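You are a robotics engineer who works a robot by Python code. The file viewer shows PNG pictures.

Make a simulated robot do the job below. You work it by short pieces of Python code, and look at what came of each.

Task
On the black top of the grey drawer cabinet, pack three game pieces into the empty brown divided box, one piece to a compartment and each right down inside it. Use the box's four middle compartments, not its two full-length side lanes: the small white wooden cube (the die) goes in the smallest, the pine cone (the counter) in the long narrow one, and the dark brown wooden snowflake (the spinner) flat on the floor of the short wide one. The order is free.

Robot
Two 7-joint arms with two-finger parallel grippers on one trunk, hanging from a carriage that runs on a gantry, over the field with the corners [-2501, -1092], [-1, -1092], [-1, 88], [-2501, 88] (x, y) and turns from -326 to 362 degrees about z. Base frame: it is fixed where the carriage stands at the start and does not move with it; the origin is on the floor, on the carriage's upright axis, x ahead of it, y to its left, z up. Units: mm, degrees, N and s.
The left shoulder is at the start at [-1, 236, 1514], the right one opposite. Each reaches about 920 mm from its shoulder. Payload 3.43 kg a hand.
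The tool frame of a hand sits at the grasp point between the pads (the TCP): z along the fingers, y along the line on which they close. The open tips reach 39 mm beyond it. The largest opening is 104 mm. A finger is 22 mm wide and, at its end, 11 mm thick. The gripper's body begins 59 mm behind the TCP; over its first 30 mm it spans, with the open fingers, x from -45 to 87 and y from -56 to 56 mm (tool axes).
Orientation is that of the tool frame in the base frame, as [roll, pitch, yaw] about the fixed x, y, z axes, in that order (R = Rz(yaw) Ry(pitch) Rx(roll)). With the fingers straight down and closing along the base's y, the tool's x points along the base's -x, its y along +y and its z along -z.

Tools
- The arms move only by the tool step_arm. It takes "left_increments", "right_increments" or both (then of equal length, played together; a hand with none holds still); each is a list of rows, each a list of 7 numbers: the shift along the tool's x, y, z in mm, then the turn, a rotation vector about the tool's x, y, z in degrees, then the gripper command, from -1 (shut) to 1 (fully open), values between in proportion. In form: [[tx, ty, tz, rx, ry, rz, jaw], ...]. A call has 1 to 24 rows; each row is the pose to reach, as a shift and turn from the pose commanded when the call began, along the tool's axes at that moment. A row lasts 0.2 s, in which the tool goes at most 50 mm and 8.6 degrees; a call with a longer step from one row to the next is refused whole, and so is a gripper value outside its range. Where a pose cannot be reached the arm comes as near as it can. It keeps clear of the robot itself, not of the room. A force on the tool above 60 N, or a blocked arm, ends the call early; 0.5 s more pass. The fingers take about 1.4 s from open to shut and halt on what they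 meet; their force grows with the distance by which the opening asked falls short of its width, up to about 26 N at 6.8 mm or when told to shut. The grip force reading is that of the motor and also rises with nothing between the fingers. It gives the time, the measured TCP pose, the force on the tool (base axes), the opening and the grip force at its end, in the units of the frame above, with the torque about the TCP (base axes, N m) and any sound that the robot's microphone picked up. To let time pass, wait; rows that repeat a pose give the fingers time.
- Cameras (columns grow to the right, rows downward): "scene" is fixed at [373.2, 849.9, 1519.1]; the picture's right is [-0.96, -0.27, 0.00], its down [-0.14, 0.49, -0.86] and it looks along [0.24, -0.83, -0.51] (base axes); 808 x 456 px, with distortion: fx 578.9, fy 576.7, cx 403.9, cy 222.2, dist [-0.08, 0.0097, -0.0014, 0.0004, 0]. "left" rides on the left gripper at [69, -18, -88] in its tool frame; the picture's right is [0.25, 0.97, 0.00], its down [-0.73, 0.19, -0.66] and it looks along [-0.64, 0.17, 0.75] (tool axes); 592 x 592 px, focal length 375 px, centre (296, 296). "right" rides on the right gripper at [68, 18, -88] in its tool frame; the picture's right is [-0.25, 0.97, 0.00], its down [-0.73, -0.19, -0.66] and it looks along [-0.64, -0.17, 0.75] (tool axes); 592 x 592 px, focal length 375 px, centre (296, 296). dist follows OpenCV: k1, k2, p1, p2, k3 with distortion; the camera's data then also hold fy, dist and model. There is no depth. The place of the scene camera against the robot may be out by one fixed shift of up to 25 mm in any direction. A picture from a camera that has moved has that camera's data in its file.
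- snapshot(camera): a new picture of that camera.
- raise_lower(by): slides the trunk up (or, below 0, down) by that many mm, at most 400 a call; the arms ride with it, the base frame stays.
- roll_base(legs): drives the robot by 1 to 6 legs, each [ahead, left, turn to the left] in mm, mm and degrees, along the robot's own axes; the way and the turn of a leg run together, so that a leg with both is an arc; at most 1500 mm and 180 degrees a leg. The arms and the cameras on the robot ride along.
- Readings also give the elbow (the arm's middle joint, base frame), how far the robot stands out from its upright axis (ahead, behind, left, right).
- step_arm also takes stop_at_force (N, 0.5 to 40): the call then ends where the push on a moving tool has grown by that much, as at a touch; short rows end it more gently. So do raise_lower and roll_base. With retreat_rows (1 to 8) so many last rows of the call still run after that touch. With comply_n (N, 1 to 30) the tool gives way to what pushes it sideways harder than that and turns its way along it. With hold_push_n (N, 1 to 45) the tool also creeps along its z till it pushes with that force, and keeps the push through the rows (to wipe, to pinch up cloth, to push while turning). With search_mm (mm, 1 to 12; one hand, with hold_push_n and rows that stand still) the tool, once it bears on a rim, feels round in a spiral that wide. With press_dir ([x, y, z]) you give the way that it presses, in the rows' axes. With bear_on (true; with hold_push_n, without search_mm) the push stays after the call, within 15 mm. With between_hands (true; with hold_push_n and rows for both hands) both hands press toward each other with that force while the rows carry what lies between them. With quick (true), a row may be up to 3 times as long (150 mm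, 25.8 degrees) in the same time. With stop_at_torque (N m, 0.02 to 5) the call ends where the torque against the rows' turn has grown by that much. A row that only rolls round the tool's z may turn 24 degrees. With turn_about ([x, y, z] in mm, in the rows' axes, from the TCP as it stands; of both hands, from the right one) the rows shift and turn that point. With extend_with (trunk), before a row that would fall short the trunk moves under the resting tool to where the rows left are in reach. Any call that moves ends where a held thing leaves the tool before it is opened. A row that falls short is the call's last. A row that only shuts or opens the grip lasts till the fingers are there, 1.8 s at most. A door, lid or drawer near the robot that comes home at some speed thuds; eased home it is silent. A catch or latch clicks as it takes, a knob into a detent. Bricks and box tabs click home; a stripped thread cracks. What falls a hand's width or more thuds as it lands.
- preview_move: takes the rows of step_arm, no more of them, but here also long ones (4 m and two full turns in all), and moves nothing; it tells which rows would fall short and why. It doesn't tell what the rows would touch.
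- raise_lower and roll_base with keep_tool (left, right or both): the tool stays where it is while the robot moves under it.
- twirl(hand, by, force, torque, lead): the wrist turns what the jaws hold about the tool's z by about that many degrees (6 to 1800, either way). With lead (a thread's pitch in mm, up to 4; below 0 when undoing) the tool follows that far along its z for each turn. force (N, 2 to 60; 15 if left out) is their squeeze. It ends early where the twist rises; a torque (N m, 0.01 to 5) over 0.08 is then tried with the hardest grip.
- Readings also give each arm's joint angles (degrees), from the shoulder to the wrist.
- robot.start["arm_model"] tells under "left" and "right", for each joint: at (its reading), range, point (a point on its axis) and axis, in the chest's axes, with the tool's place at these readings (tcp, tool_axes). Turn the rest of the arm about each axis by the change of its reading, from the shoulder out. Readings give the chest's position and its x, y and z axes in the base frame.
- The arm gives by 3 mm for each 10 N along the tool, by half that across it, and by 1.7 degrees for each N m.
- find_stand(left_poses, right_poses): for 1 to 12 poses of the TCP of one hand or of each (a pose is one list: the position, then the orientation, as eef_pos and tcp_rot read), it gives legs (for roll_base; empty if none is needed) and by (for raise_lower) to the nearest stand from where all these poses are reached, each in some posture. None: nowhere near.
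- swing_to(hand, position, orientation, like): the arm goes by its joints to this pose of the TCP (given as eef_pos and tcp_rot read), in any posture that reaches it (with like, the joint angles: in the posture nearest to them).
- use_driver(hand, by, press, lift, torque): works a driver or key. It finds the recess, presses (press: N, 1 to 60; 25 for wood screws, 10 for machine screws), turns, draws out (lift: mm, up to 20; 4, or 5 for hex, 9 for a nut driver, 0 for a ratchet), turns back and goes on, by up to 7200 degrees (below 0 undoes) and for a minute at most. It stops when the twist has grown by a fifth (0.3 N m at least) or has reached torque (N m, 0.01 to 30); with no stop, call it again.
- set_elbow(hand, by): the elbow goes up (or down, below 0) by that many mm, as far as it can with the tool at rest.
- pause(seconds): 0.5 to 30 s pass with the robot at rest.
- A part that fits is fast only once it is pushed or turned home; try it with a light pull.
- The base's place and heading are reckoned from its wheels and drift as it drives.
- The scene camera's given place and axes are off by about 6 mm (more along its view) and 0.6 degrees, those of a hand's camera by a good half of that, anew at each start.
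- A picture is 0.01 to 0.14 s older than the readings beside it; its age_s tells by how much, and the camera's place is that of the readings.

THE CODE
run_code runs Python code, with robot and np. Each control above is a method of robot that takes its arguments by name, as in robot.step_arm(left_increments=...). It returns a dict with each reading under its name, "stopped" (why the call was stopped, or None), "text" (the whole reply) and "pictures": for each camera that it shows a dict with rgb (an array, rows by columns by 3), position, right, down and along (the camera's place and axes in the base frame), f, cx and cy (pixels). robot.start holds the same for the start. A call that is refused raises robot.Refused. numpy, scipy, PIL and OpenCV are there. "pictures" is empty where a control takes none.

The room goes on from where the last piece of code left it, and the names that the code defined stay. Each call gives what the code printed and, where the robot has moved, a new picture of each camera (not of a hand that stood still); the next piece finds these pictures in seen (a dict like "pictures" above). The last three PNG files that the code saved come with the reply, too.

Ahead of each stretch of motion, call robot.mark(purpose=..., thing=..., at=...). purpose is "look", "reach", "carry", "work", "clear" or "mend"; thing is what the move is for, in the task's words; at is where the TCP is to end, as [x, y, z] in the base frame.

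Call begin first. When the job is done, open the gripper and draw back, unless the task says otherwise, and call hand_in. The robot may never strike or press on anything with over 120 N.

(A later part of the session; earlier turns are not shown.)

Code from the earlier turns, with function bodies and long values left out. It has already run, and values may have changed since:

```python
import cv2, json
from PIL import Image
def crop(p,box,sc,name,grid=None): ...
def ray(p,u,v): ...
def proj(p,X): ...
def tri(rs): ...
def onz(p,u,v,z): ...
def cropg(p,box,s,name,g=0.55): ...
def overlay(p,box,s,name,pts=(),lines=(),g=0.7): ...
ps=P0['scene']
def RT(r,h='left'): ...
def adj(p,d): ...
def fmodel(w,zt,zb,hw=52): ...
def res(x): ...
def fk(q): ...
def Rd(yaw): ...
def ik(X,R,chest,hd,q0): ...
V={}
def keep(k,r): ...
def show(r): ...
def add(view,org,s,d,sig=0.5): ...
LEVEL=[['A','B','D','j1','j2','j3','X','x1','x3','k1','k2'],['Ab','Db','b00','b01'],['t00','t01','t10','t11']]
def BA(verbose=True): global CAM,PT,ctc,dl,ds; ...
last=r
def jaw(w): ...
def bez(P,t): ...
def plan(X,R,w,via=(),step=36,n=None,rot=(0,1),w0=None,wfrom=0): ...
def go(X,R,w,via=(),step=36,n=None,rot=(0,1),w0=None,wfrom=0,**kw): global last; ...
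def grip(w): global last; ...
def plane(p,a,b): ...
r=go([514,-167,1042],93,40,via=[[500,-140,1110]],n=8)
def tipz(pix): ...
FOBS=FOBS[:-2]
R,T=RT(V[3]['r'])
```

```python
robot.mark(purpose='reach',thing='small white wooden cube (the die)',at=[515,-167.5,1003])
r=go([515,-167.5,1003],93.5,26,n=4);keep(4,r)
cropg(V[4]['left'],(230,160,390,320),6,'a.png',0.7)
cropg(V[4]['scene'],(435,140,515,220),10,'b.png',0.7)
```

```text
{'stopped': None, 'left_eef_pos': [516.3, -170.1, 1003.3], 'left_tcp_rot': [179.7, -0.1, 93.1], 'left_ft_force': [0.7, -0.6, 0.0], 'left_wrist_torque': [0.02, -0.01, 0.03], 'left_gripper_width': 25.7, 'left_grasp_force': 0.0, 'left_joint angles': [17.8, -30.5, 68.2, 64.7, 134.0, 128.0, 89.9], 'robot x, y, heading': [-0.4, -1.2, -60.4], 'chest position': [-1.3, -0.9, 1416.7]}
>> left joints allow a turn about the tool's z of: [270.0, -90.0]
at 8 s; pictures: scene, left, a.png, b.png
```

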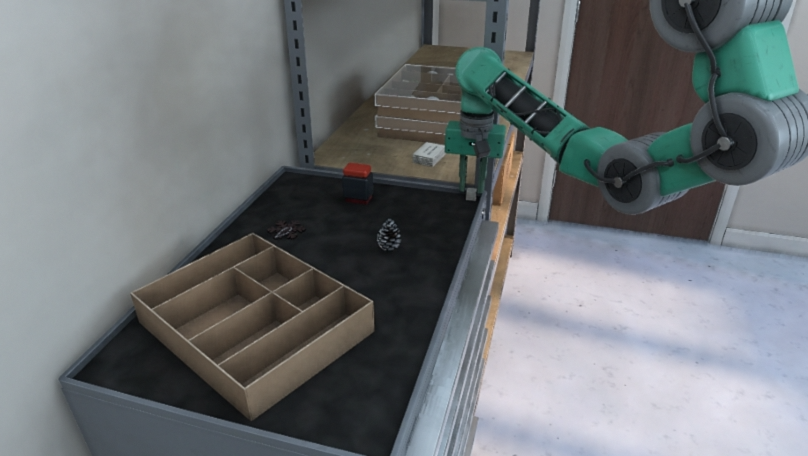

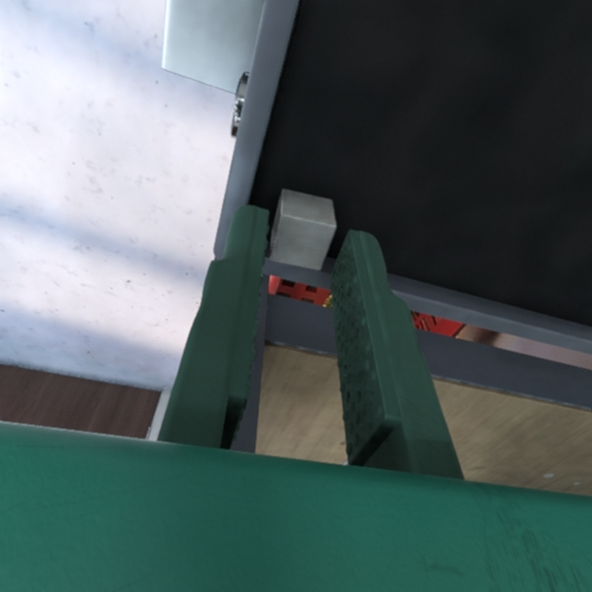

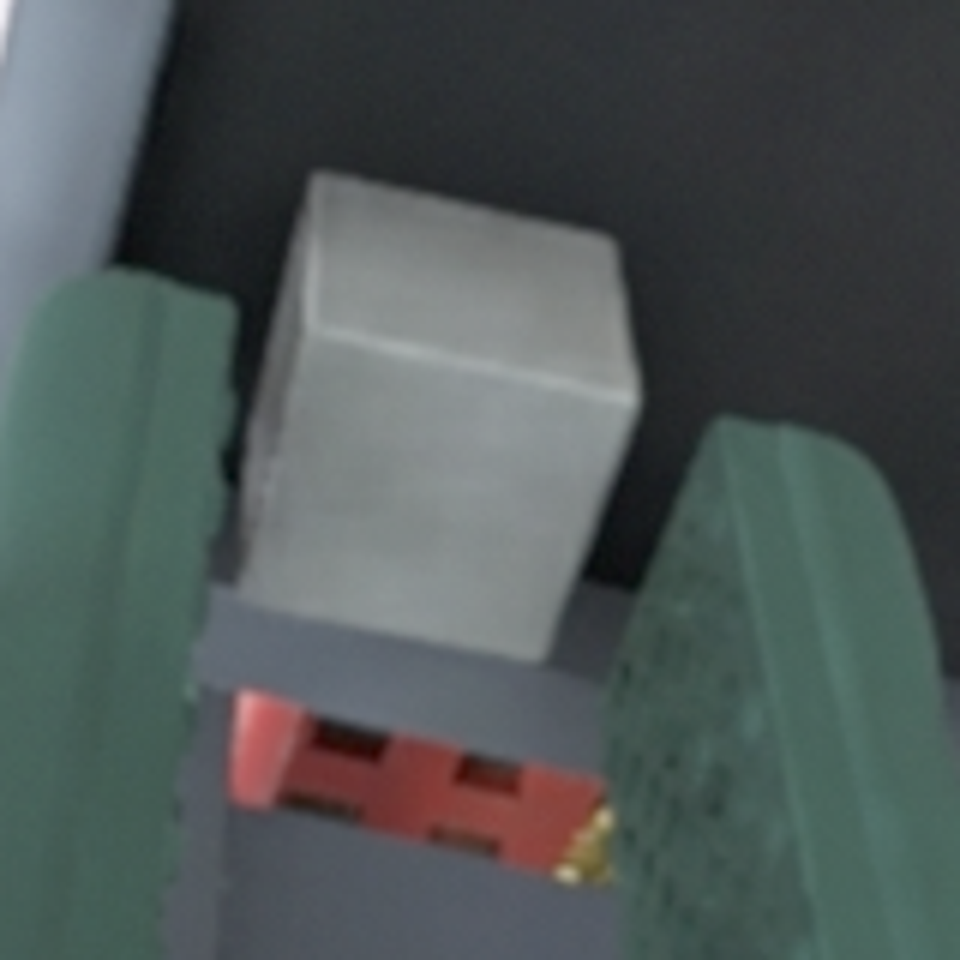

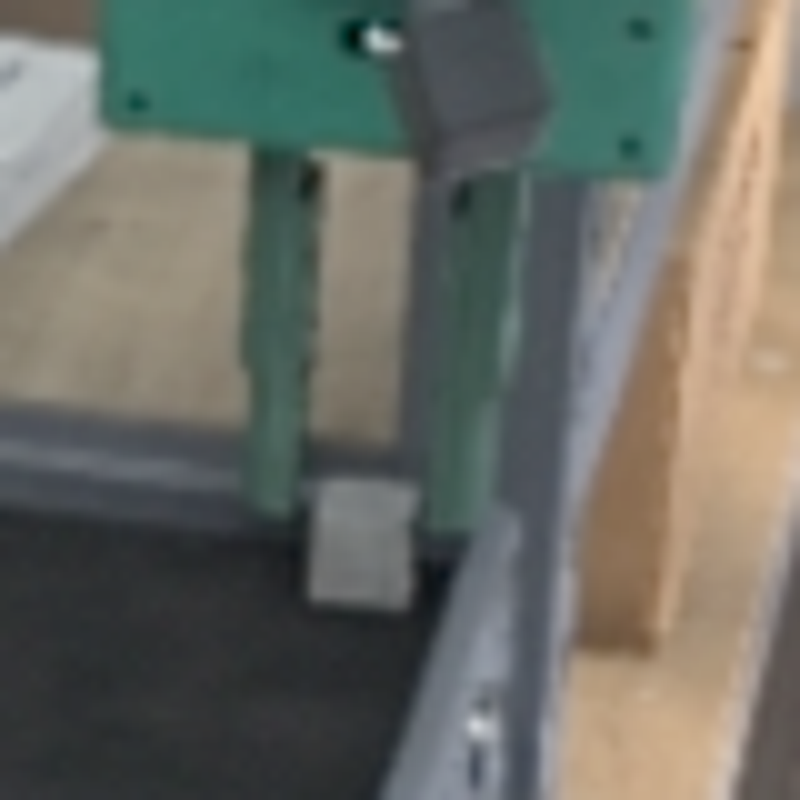

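```python
add(4,(230,160),6,dict(t00=(238,600),t01=(314,330),t11=(645,398),t10=(546,664),b01=(313,168),b11=(616,238)))
FOBS+=[(3,(11,25,27.3),425+34.5,120+55.0),(3,(11,-25,27.3),425+60.5,120+57.7)]
BA(False)
for k in ['t00','t01','t11','t10','b01','b11','rim']:
    R,T=RT(last);print(k,PT[k],R.T@(PT[k]-T))
tipz([(230+237/6,160+298/6),(230+718/6,160+415/6)])
tipz([(248.4,202),(367,230)])
tipz([(622/4,140+90/4),(400+177/4,220+52/4)])
```

```text
rms 0.59 dl [-2.5, -3.19, 1.3, 0.06, -0.34, -0.09] ds [-3.2, 5.37, -20.54, -0.44, 0.36, 0.13] [ 10.9  38.3 -30.9  53. ]
t00 [ 506.5 -178.3  977.3] [ -7.7 -10.4  25.9]
t01 [ 505.8 -159.4  977.2] [ 11.2 -10.1  26.1]
t11 [ 524.5 -157.4  978.1] [12.2  8.8 25.3]
t10 [ 526.  -177.1  977.6] [-7.5  9.2 25.8]
b01 [ 505.2 -159.   958.3] [ 11.6 -10.7  44.9]
b11 [ 524.5 -157.8  958.2] [11.7  8.6 45.2]
rim [ 495.  -183.4  968.1] [-12.2 -22.2  35.1]
tip [ 10.8 -13.5  25.2]
tip [10.8 13.9 24.6]
tip [ 10.8 -20.7  27. ]
tip [10.8 20.4 26.8]
tip [ 10.8 -53.4  39.1]
tip [10.8 53.4 38.5]
at 8 s; pictures: none, as the robot has not moved
```

```python
robot.mark(purpose='reach',thing='small white wooden cube (the die)',at=[515.7,-168,994.3])
last=robot.step_arm(left_increments=[[1.2,-0.3,5,0,0,0,jaw(26)],[2,-0.5,9,0,0,0,jaw(26)]],stop_at_force=5);show(last)
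r=grip(10);keep(5,r)
cropg(V[5]['left'],(230,160,390,320),5,'a.png',0.7)
```

```text
{'stopped': None, 'left_eef_pos': [515.2, -167.0, 994.8], 'left_tcp_rot': [179.7, -0.1, 93.1], 'left_ft_force': [-1.0, 0.9, 5.1], 'left_wrist_torque': [0.02, 0.15, 0.0], 'left_gripper_width': 25.7, 'left_grasp_force': 0.1, 'left_joint angles': [18.0, -30.7, 67.2, 65.2, 134.9, 126.7, 90.6], 'robot x, y, heading': [-0.4, -1.2, -60.4], 'chest position': [-1.3, -0.8, 1416.8]}
>> left joints allow a turn about the tool's z of: [270.0, -90.0]
{'stopped': None, 'left_eef_pos': [514.0, -166.6, 993.5], 'left_tcp_rot': [179.8, 0.0, 93.1], 'left_ft_force': [-0.9, 0.5, 1.3], 'left_wrist_torque': [0.0, 0.1, -0.01], 'left_gripper_width': 18.8, 'left_grasp_force': 22.6, 'left_joint angles': [18.0, -30.6, 67.0, 65.1, 135.0, 126.6, 90.7], 'robot x, y, heading': [-0.4, -1.2, -60.4], 'chest position': [-1.3, -0.9, 1416.6]}
>> left joints allow a turn about the tool's z of: [270.0, -90.0]
at 10 s; pictures: scene, left, a.png
```

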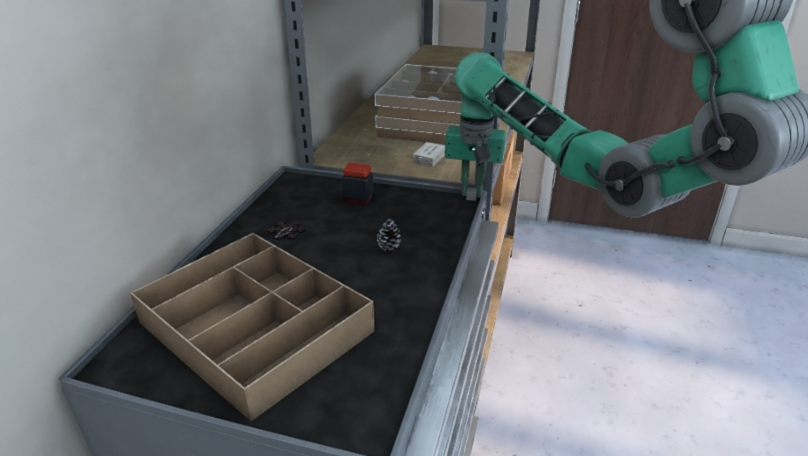

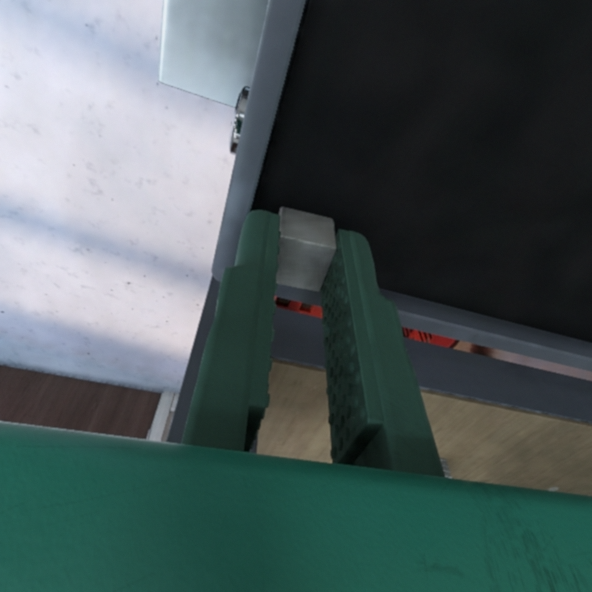

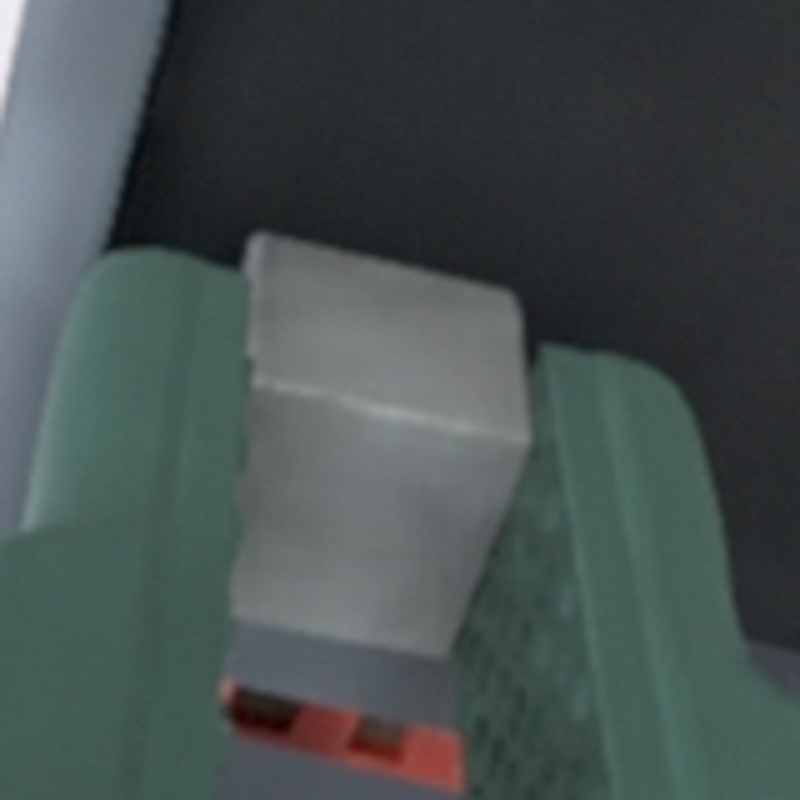

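```python
cs=np.mean([PT[k] for k in ['j1','j2','X','x1']],0);print(cs)
robot.mark(purpose='carry',thing='small white wooden cube (the die)',at=[cs[0],cs[1],1072])
via=[[514,-160,1110],[560,-100,1110],[cs[0],cs[1],1130]]
print(plan([cs[0],cs[1],1072],65,10,via=via,n=17,rot=(0.25,0.95))[1])
r=go([cs[0],cs[1],1072],64.7,10,via=via,n=17,rot=(0.25,0.95));keep(6,r)
cropg(V[6]['left'],(0,0,592,500),2,'a.png',0.7)
```

```text
[ 682.4  266.1 1012.5]
[[ 514.5 -164.9 1011.7]
 [ 517.  -159.6 1034.2]
 [ 523.3 -146.8 1057.4]
 [ 533.8 -124.5 1076. ]
 [ 546.5  -95.7 1088.6]
 [ 560.3  -63.3 1097.1]
 [ 574.4  -28.7 1102.7]
 [ 588.6    7.3 1106.4]
 [ 602.7   43.8 1108.4]
 [ 616.3   80.1 1109.2]
 [ 629.4  115.6 1108.8]
 [ 641.8  149.7 1107.3]
 [ 653.2  181.5 1104.5]
 [ 663.4  210.5 1100.5]
 [ 672.1  235.9 1094.7]
 [ 679.1  256.2 1086.1]
 [ 682.4  266.1 1072. ]]
{'stopped': None, 'left_eef_pos': [681.0, 266.1, 1074.9], 'left_tcp_rot': [179.9, 0.0, 64.9], 'left_ft_force': [-0.4, -0.7, 0.0], 'left_wrist_torque': [0.0, 0.01, -0.02], 'left_gripper_width': 18.8, 'left_grasp_force': 22.4, 'left_joint angles': [77.9, -11.9, 75.2, 43.0, 129.4, 135.2, -3.0], 'robot x, y, heading': [-0.4, -1.2, -60.4], 'chest position': [-1.1, 1.5, 1414.2]}
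>> left joints allow a turn about the tool's z of: [170.0, -190.0]
at 14 s; pictures: scene, left, a.png
```

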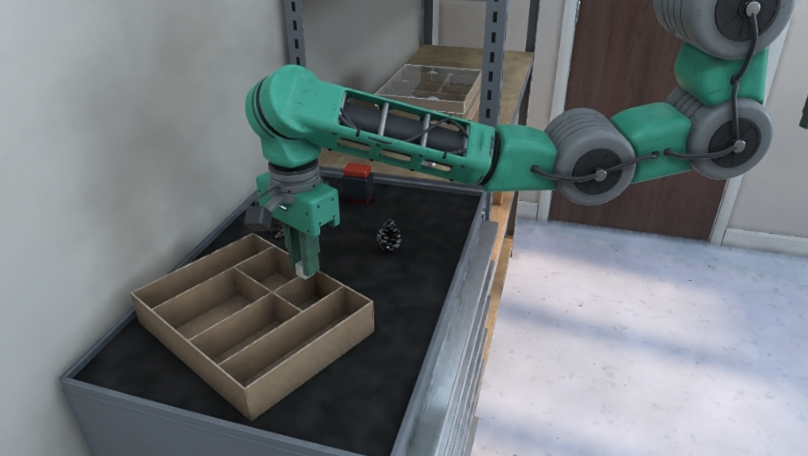

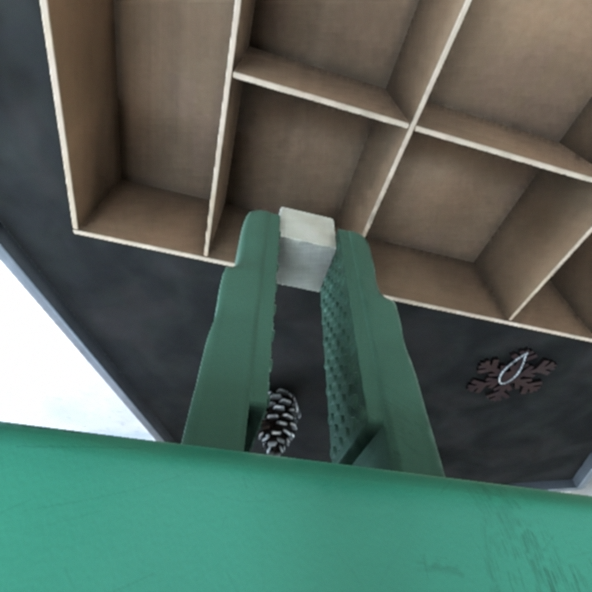

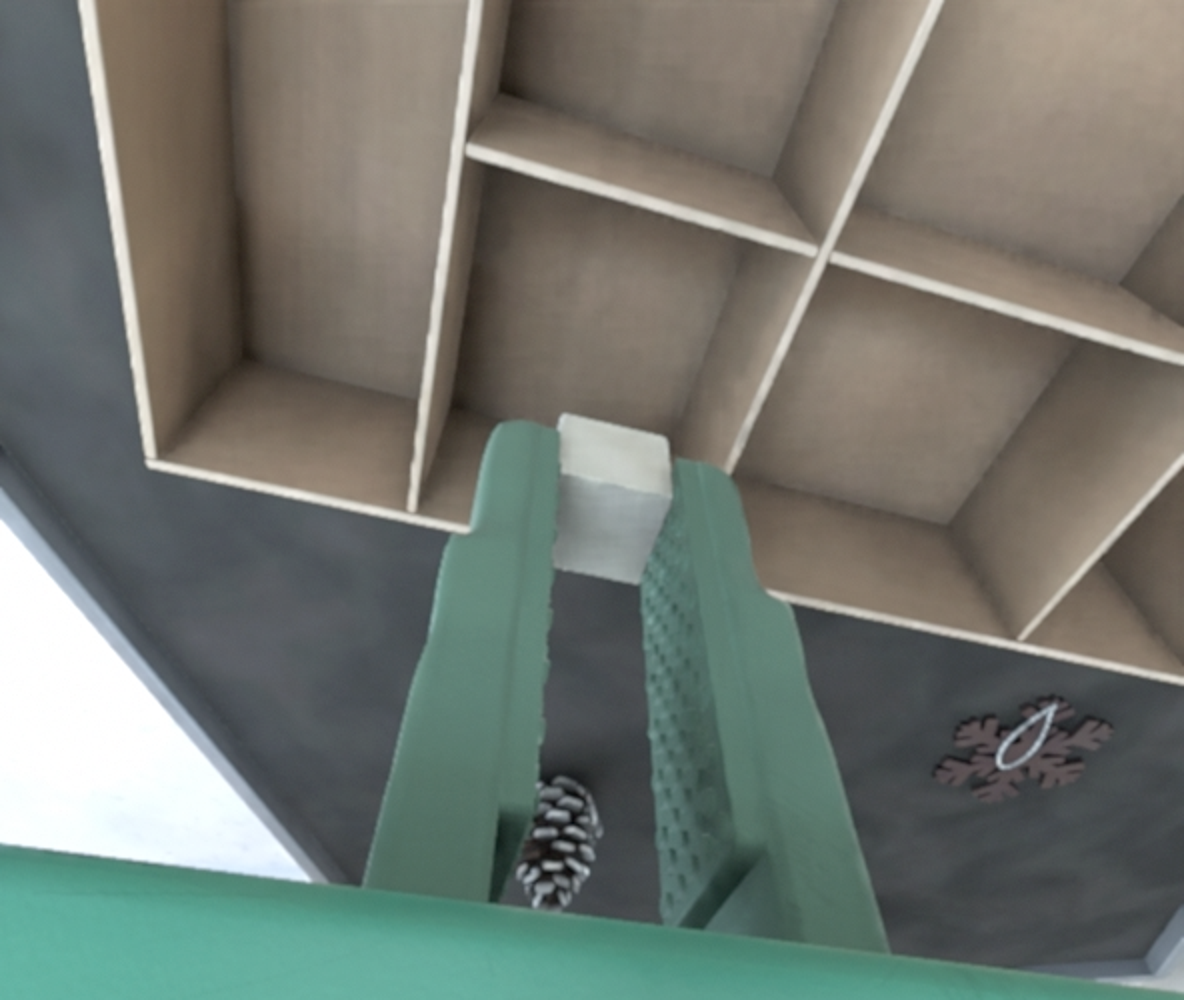

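```python
add(6,(0,0),2,dict(A=(151,464),j1=(412,517),j3=(1018,643),X=(824,254),x1=(459,147)))
BA(False)
for k in ['A','j1','j2','j3','X','x1','x3','k1','k2','Ab']:
    R,T=RT(last);print(k,PT[k],R.T@(PT[k]-T))
zt=PT['X'][2]
# floor corners: inner corner under j3 and under A
for (u,v) in [(950/2,524/2),(246/2,360/2),(1121/2,286/2),(500/2,93/2),(774/2,177/2)]:
    print([ (R.T@(onz(CAM[6],u,v,z)-T))[:2] for z in (958,962,966)])
cropg(V[6]['left'],(455,330,570,420),10,'a.png',0.55)
cropg(V[6]['left'],(240,375,325,465),10,'b.png',0.55)
```

```text
rms 0.65 dl [-2.64, -3.34, 1.75, 0.06, -0.28, -0.12] ds [0.93, 7.15, -15.78, -0.32, 0.21, 0.11] [ 10.9  38.4 -30.6  52.8]
A [ 580.5  269.2 1014.6] [-39.8 -92.4  60.1]
j1 [ 632.5  246.  1015. ] [-38.8 -35.5  59.8]
j2 [ 691.9  218.3 1014.6] [-38.6  30.1  60.4]
j3 [ 777.1  178.5 1015. ] [-38.6 124.1  60.1]
X [ 725.1  287.2 1013.9] [37.8 30.8 61.1]
x1 [ 665.3  315.7 1015.1] [ 38.2 -35.4  59.8]
x3 [ 808.7  248.5 1014.6] [ 38.2 123.   60.5]
k1 [ 722.1  438.8 1014.5] [173.8 -36.1  60.4]
k2 [ 781.8  410.4 1014.5] [173.4  29.9  60.4]
Ab [579.3 269.  960. ] [-40.5 -93.5 114.7]
[array([-40.2, 127.6]), array([-38. , 124.7]), array([-35.9, 121.7])]
[array([-40.7, -91.7]), array([-38.5, -90.2]), array([-36.3, -88.8])]
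[array([ 38.1, 128.3]), array([ 38.7, 125.3]), array([ 39.3, 122.3])]
[array([ 38.6, -34.4]), array([ 39.2, -34.1]), array([ 39.9, -33.8])]
[array([38.6, 31.4]), array([39.3, 30.4]), array([39.9, 29.3])]
at 14 s; pictures: a.png, b.png
```

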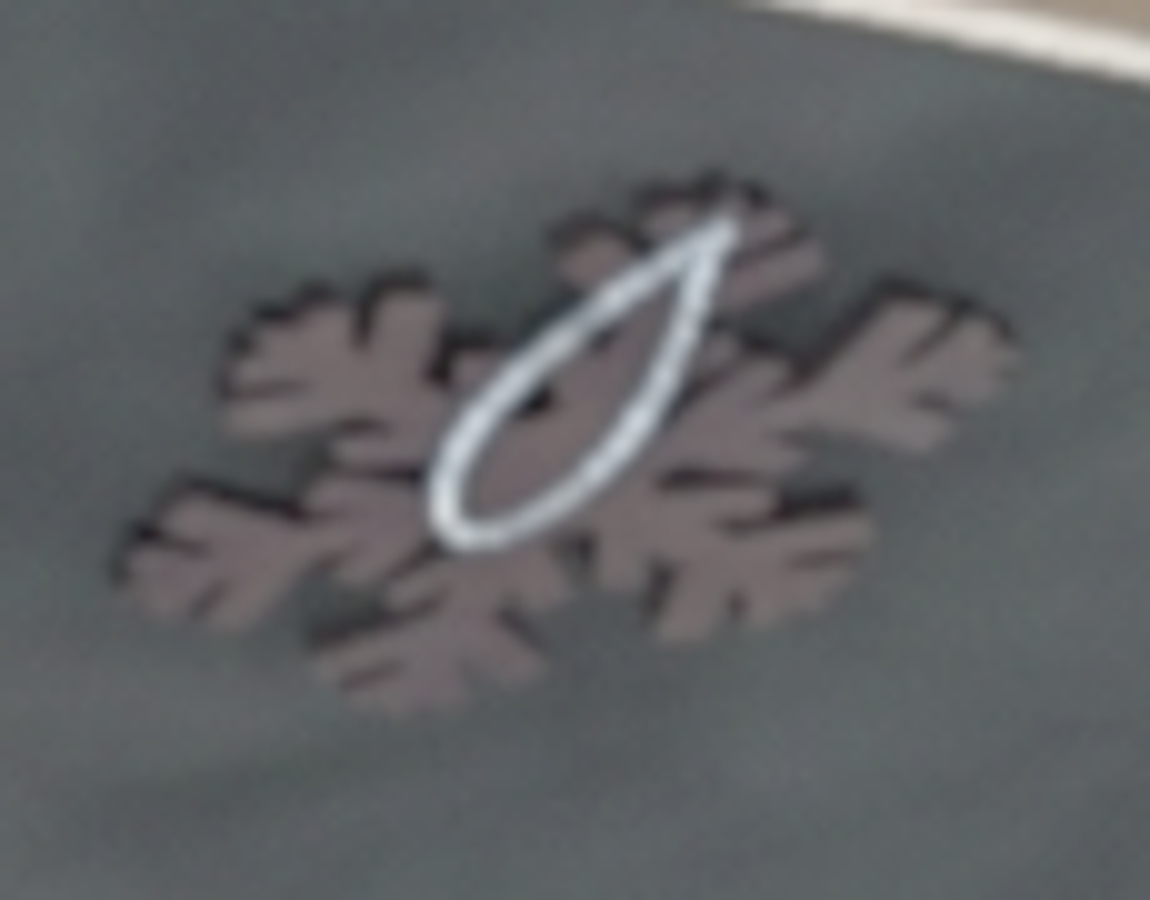

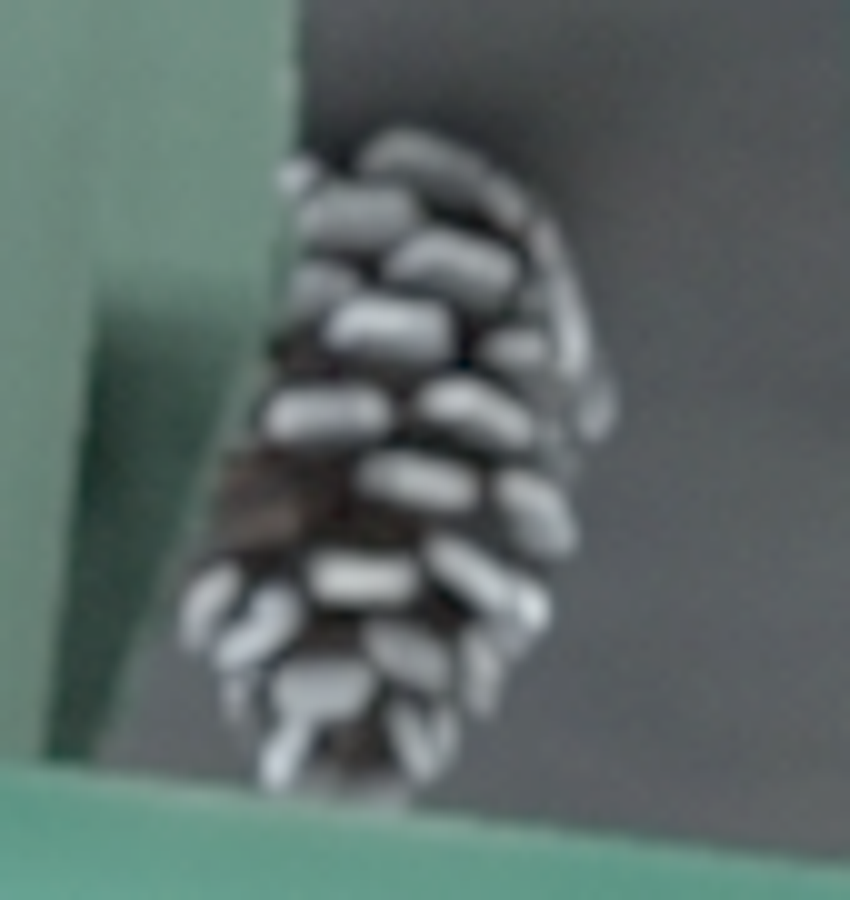

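```python
cs=np.mean([PT[k] for k in ['j1','j2','X','x1']],0);print(cs)
robot.mark(purpose='carry',thing='small white wooden cube (the die)',at=[cs[0],cs[1],997])
r=go([cs[0],cs[1],1008],64.9,10,n=5)
dz=r['left_eef_pos'][2]-995
last=robot.step_arm(left_increments=[[0,0,z,0,0,0,jaw(10)] for z in np.linspace(0,dz,6)[1:]],stop_at_force=2.5);show(last);keep(7,last)
```

```text
[ 678.7  266.8 1014.6]
{'stopped': None, 'left_eef_pos': [679.0, 268.4, 1006.6], 'left_tcp_rot': [179.9, 0.0, 64.9], 'left_ft_force': [0.2, 0.1, 0.0], 'left_wrist_torque': [-0.01, -0.02, -0.04], 'left_gripper_width': 18.8, 'left_grasp_force': 22.2, 'left_joint angles': [78.1, -11.4, 65.7, 45.6, 136.5, 124.4, 3.8], 'robot x, y, heading': [-0.4, -1.2, -60.4], 'chest position': [-1.0, 1.5, 1414.2]}
>> left joints allow a turn about the tool's z of: [180.0, -170.0]
{'stopped': "stopped in row 5 (left hand): the force on the tool changed by as much as was asked; the commanded pose now lies on the row's line, as far along as the tool got", 'left_eef_pos': [679.1, 269.5, 996.8], 'left_tcp_rot': [179.9, 0.0, 64.9], 'left_ft_force': [0.8, 0.6, 0.4], 'left_wrist_torque': [-0.01, -0.01, 0.02], 'left_gripper_width': 18.8, 'left_grasp_force': 22.9, 'left_joint angles': [78.1, -11.1, 64.3, 45.7, 137.5, 122.7, 4.8], 'robot x, y, heading': [-0.4, -1.2, -60.4], 'chest position': [-0.9, 1.6, 1414.1]}
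>> left joints allow a turn about the tool's z of: [180.0, -170.0]
>> stopped in row 5 (left hand): the force on the tool changed by as much as was asked; the commanded pose now lies on the row's line, as far along as the tool got
at 17 s; pictures: scene, left
```

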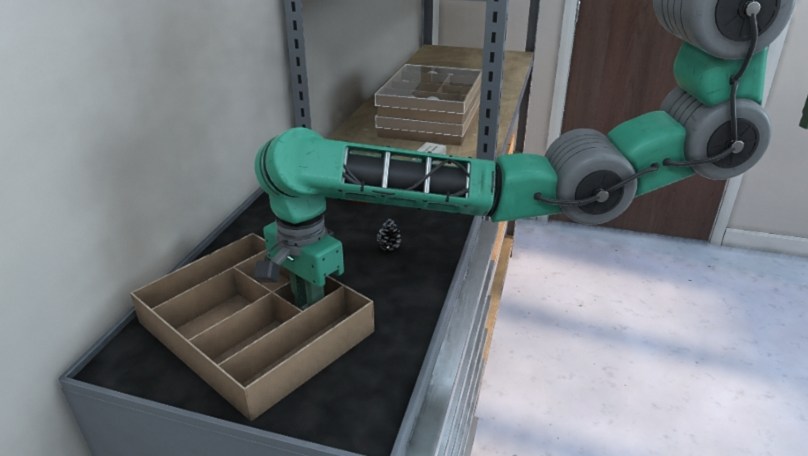

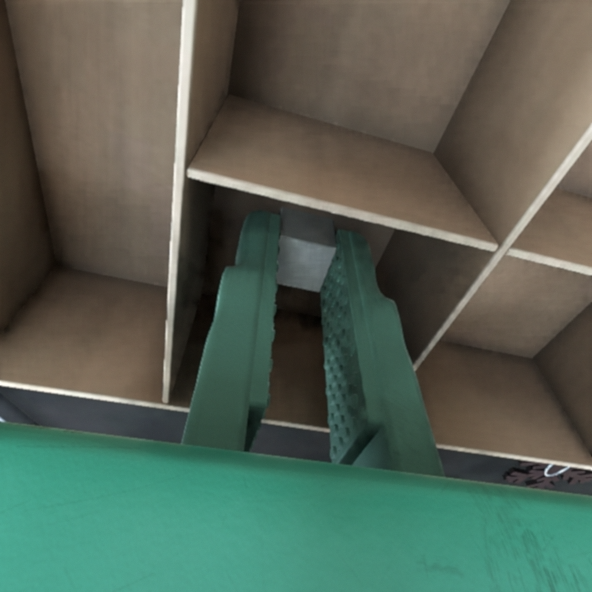

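```python
add(7,(0,0),1,dict(j1=(165.5,406),X=(502.5,249.5),x1=(180,171.5)),0.8)
add(6,(0,0),2,dict(f1=(500,93),f2=(774,177),f3=(950,524),f4=(246,360)),1)
add(7,(0,0),1,dict(f1=(229,95),f2=(434,152),f3=(533,358),f4=(55,266)),1.2)
LEVEL.append(['f1','f2','f3','f4'])
BA()
def ortho(p,img,c,half,z,s=6,g=0.55,yaw=0):
    a=np.arange(-half,half,1/s);U,W=np.meshgrid(a,-a)
    ca,sa=np.cos(np.radians(yaw)),np.sin(np.radians(yaw))
    X=np.stack([c[0]+ca*U-sa*W,c[1]+sa*U+ca*W,U*0+z],-1).reshape(-1,3)
    m=(proj(p,X)-0.5).astype(np.float32).reshape(*U.shape,2)
    im=cv2.remap((255*(img/255.)**g).astype(np.uint8),m[...,0],m[...,1],cv2.INTER_CUBIC)
    for t in range(0,2*half+1,10):
        for w in range(0,2*half+1,10): cv2.circle(im,(t*s,w*s),3 if t==half and w==half else 1,(255,255,0),-1)
    return im
ims=[ortho(CAM[v],V[v]['left']['rgb'] if v!='s' else ps['rgb'],(825,45),50,963.5) for v in (0,6,'s')]
Image.fromarray(np.hstack(ims)).save('a.png')
print('cone top',tri([ray(CAM['s'],250+1118/8,200+152/8),ray(CAM[0],427/4,140+770/4),ray(CAM[6],240+33,375+81)]))
print('cone mid',tri([ray(CAM['s'],250+1112/8,200+315/8),ray(CAM[0],480/4,140+670/4),ray(CAM[6],240+41,375+34)]))
```

```text
rms 0.65 dl [-2.72, -3.46, 2.27, 0.05, -0.24, -0.16] ds [1.07, 7.5, -14.6, -0.3, 0.22, 0.09] [ 10.8  38.5 -30.3  52.7]
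A [ 580.   269.6 1015.2] [0.8, 0.1, 0.2]
Ab [578.9 269.4 960.5] [0.2, 0.2]
B [ 826.9  153.7 1015.4] [0.1, 0.2]
D [ 671.2  463.9 1015.1] [0.2, 0.1]
Db [671.4 465.3 960.9] [0.5, 0.5]
j1 [ 631.9  246.5 1015.7] [0.4, 0.6, 0.3, 0.2]
j2 [ 691.1  219.  1015.2] [0.1, 0.2]
j3 [ 775.8  179.5 1015.7] [0.1, 0.3, 0.2]
X [ 724.1  287.7 1014.7] [0.2, 0.8, 0.2, 0.4]
x1 [ 664.5  316.  1015.6] [0.8, 1.2, 0.2, 0.1]
x3 [ 807.5  249.2 1015.2] [0.2, 0.2]
k1 [ 721.1  439.  1015.1] [0.1, 0.2]
k2 [ 780.6  410.7 1015.1] [0.2, 0.1]
t00 [ 506.2 -178.   978.1] [0.3, 0.3, 0.4, 0.3, 0.4]
t01 [ 505.4 -159.2  978.1] [0.5, 0.6, 0.6, 0.4, 0.3]
t11 [ 523.9 -157.1  979. ] [0.7, 0.1, 0.1, 0.4, 0.3]
t10 [ 525.4 -176.6  978.4] [1.1, 0.8, 0.2, 0.3, 0.4]
b00 [ 505.2 -177.5  960.3] [0.6, 0.4]
b01 [ 504.8 -158.8  959.6] [0.6, 1.0, 0.2, 0.6, 0.0]
rim [ 494.8 -183.1  968.8] [0.6, 0.1, 0.3]
b11 [ 523.8 -157.4  959.9] [0.1, 0.7, 0.1]
f1 [666.2 316.3 964.1] [0.4, 0.4]
f2 [723.7 289.5 964. ] [0.6, 0.6]
f3 [775.8 180.7 964.1] [0.4, 0.4]
f4 [582.9 270.7 964.2] [1.3, 1.3]
cone top (array([ 619.8,   53. , 1016. ]), [2.6, 1.8, 1.0])
cone mid (array([623.4,  51.3, 973. ]), [2.6, 1.9, 1.3])
at 17 s; pictures: a.png
```

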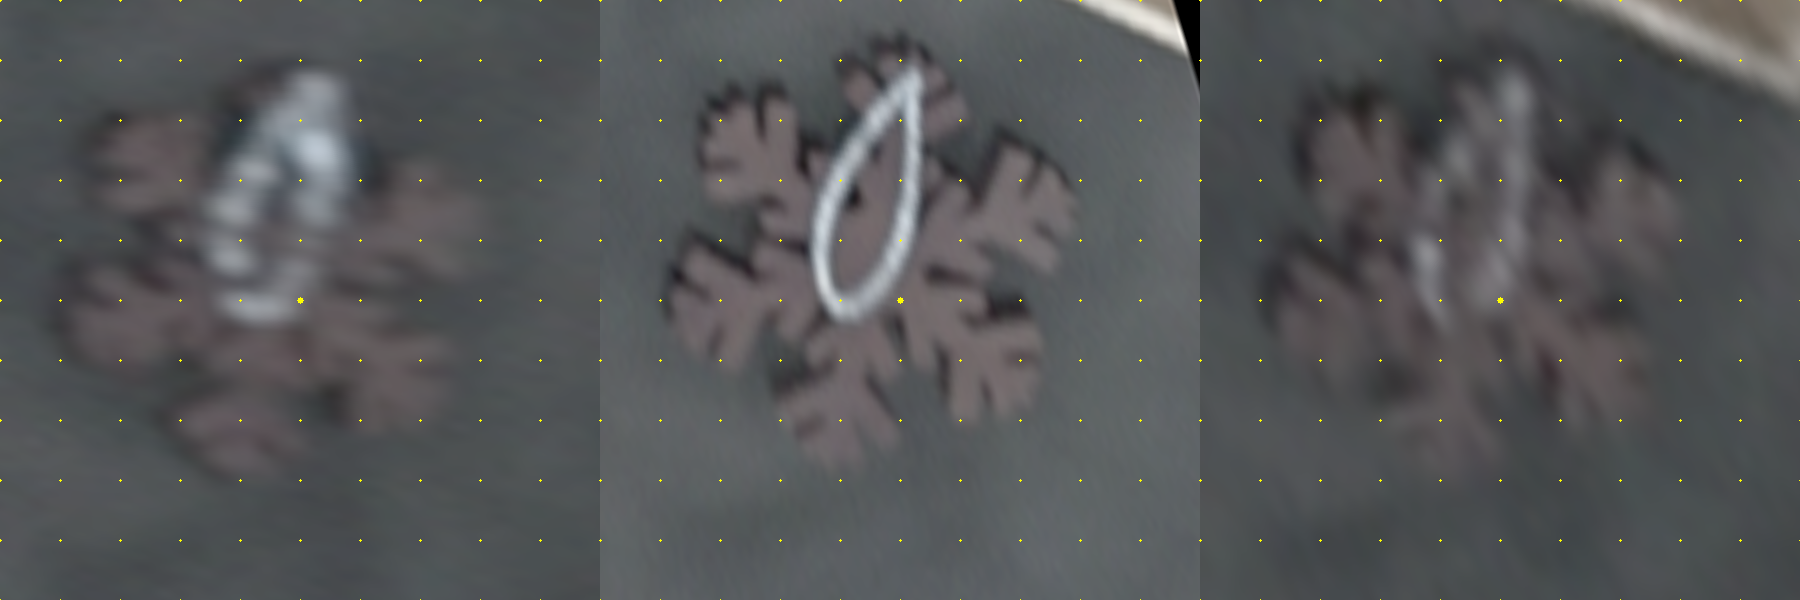

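```python
robot.mark(purpose='clear',thing='small white wooden cube (the die)',at=[679,269,1060])
r=grip(26)
T=np.array(r['left_eef_pos'])
via=[T+[0,0,70],T+[0,0,90],T+[0,0,100],[820,52,1110],[820,52,1080]]
rows,W=plan([820,52,1018],80,72,via=via,n=13,rot=(0.25,0.9),w0=26,wfrom=0.3);print(np.c_[W,np.array(rows)[:,5:]])
robot.mark(purpose='reach',thing='dark brown wooden snowflake (the spinner)',at=[820,52,1018])
r=go([820,52,1018],80,72,via=via,n=13,rot=(0.25,0.9),w0=26,wfrom=0.3);keep(8,r)
cropg(V[8]['left'],(150,100,470,340),4,'a.png',0.55)
```

```text
{'stopped': None, 'left_eef_pos': [679.0, 269.5, 996.7], 'left_tcp_rot': [179.9, 0.0, 64.9], 'left_ft_force': [0.3, 1.1, -0.4], 'left_wrist_torque': [-0.01, -0.02, -0.02], 'left_gripper_width': 25.9, 'left_grasp_force': 0.0, 'left_joint angles': [78.1, -11.0, 64.3, 45.7, 137.5, 122.7, 4.8], 'robot x, y, heading': [-0.4, -1.2, -60.4], 'chest position': [-1.0, 1.6, 1414.2]}
>> left joints allow a turn about the tool's z of: [180.0, -170.0]
[[ 679.   269.5 1013.9   -0.    -0.5]
 [ 679.3  269.  1036.6   -0.    -0.5]
 [ 683.1  263.1 1062.7   -0.    -0.5]
 [ 696.6  242.4 1080.1   -0.4   -0.5]
 [ 714.2  215.3 1087.7   -2.5    0.4]
 [ 733.   186.2 1090.9   -4.7    0.4]
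 [ 752.2  156.6 1091.4   -6.9    0.4]
 [ 771.   127.5 1089.2   -9.1    0.4]
 [ 788.9  100.  1083.8  -11.2    0.4]
 [ 804.7   75.6 1073.9  -13.2    0.4]
 [ 815.9   58.3 1056.6  -14.9    0.4]
 [ 819.7   52.5 1035.2  -15.1    0.4]
 [ 820.    52.  1018.   -15.1    0.4]]
{'stopped': None, 'left_eef_pos': [821.0, 48.2, 1017.5], 'left_tcp_rot': [-179.9, -0.3, 80.1], 'left_ft_force': [0.3, -0.7, 0.8], 'left_wrist_torque': [0.01, -0.02, -0.03], 'left_gripper_width': 71.6, 'left_grasp_force': 0.0, 'left_joint angles': [54.1, 30.1, 33.6, 30.9, 140.9, 116.2, 47.5], 'robot x, y, heading': [-0.4, -1.2, -60.4], 'chest position': [-1.1, 0.1, 1417.3]}
>> left joints allow a turn about the tool's z of: [220.0, -130.0]
at 21 s; pictures: scene, left, a.png
```

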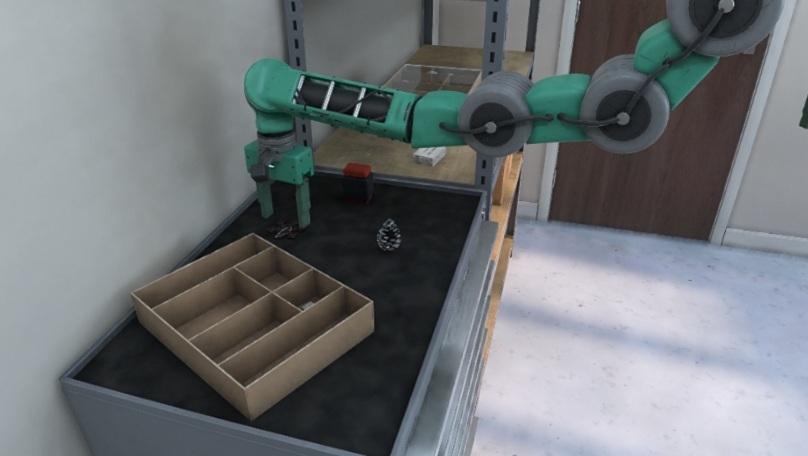

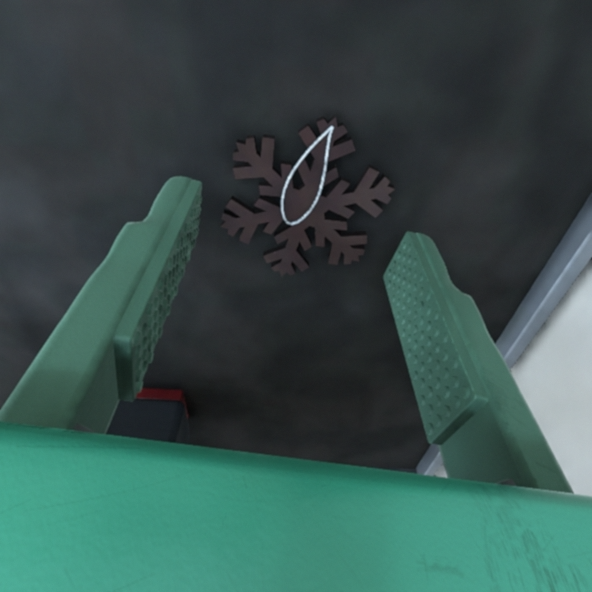

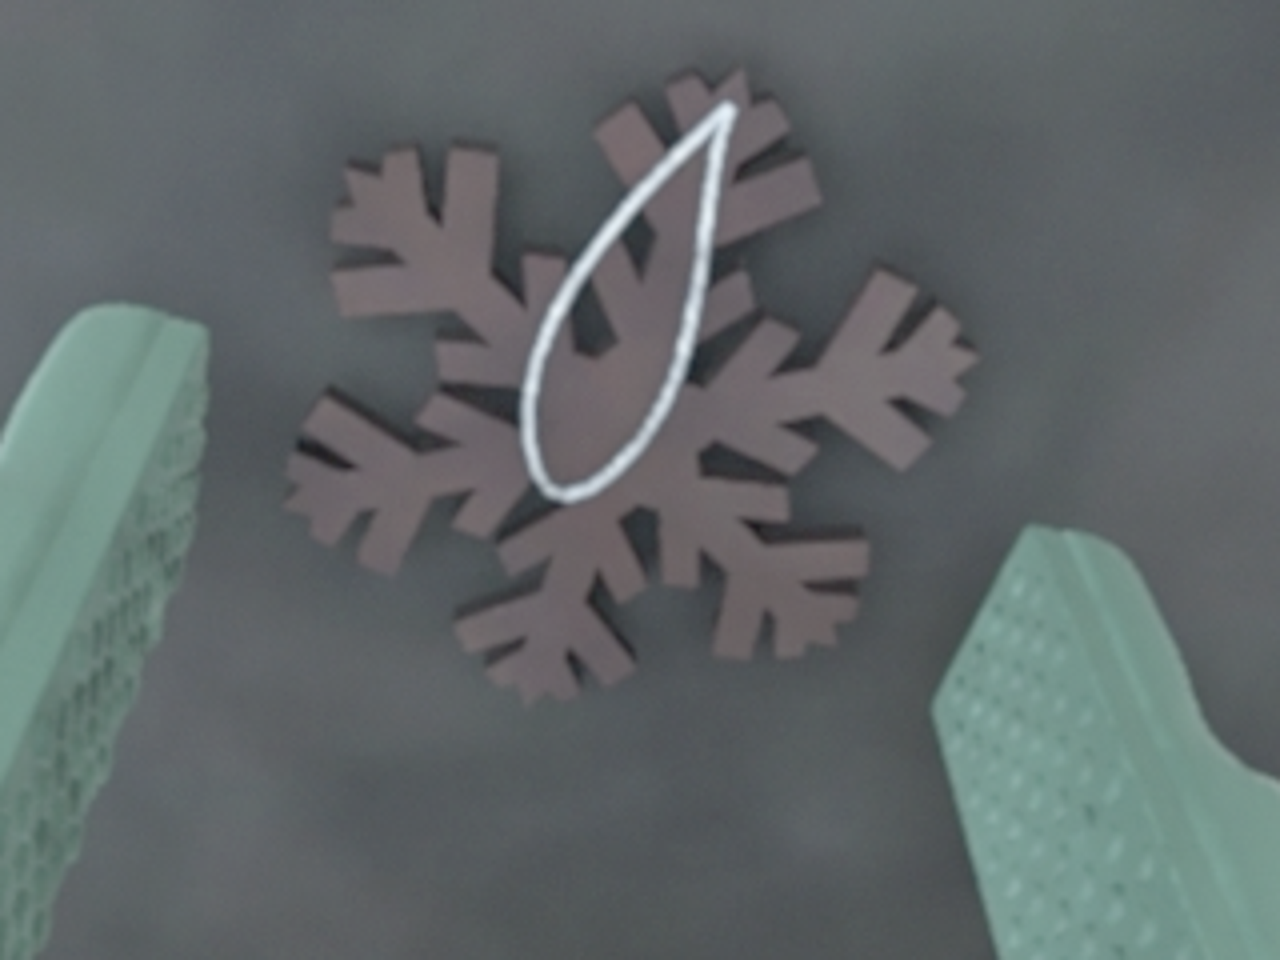

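```python
add(8,(150,100),4,dict(s0=(744,68),s1=(982,353),s2=(836,644),s3=(527,708),s4=(282,508),s5=(344,167)))
add(6,(455,330),10,dict(s0=(728,185),s1=(1024,348),s2=(830,610),s3=(385,716),s4=(120,585),s5=(255,330)),0.8)
LEVEL.append([f's{i}' for i in range(6)])
BA(False)
R,T=RT(last)
for i in range(6): print(PT[f's{i}'],R.T@(PT[f's{i}']-T))
sn=np.mean([PT[f's{i}'] for i in range(6)],0);print(sn,R.T@(sn-T))
print([np.degrees(np.arctan2(*(PT[f's{i}']-PT[f's{i+3}'])[[1,0]]))+60*i for i in range(3)])
tipz([(150+208/4,100+325/4),(150+1028/4,100+522/4)])
Image.fromarray(ortho(CAM[8],V[8]['left']['rgb'],sn,50,sn[2],s=10,yaw=-10)).save('a.png')
def toolplane(img,x=10.8,s=10,y=(-60,60),z=(-45,45),g=0.55):
    Y,Z=np.meshgrid(np.arange(*y,1/s),np.arange(*z,1/s))
    m=(proj(ctc,np.stack([Y*0+x,Y,Z],-1).reshape(-1,3))-0.5).astype(np.float32).reshape(*Y.shape,2)
    im=cv2.remap((255*(img/255.)**g).astype(np.uint8),m[...,0],m[...,1],cv2.INTER_CUBIC)
    for a in range(y[0],y[1]+1,5):
        for b in range(z[0],z[1]+1,5): cv2.circle(im,((a-y[0])*s,(b-z[0])*s),3 if a==0 and b==0 else 1,(255,0,0),-1)
    return im
Image.fromarray(toolplane(V[8]['left']['rgb'])).save('b.png')
Image.fromarray(toolplane(V[6]['left']['rgb'])).save('c.png')
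```

```text
rms 0.63 dl [-2.74, -3.54, 2.28, 0.02, -0.23, -0.15] ds [1.21, 7.47, -14.63, -0.3, 0.21, 0.1] [ 10.8  38.5 -30.3  52.7]
[828.7  84.7 961.7] [37.   1.4 56. ]
[855.7  60.9 962.1] [18.2 32.1 55.4]
[848.1  25.6 962.2] [-17.9  30.7  55.1]
[813.9  13.3 961.8] [-35.9  -0.9  55.6]
[786.8  38.  962. ] [-16.3 -31.8  55.4]
[794.1  73.6 962. ] [ 20.1 -30.8  55.6]
[821.2  49.3 962. ] [ 0.9  0.1 55.5]
[np.float64(78.24130374870963), np.float64(78.41215962532522), np.float64(78.35851728017728)]
tip [ 10.8 -36.7  33.6]
tip [10.8 36.6 33.6]
at 21 s; pictures: a.png, b.png, c.png
```

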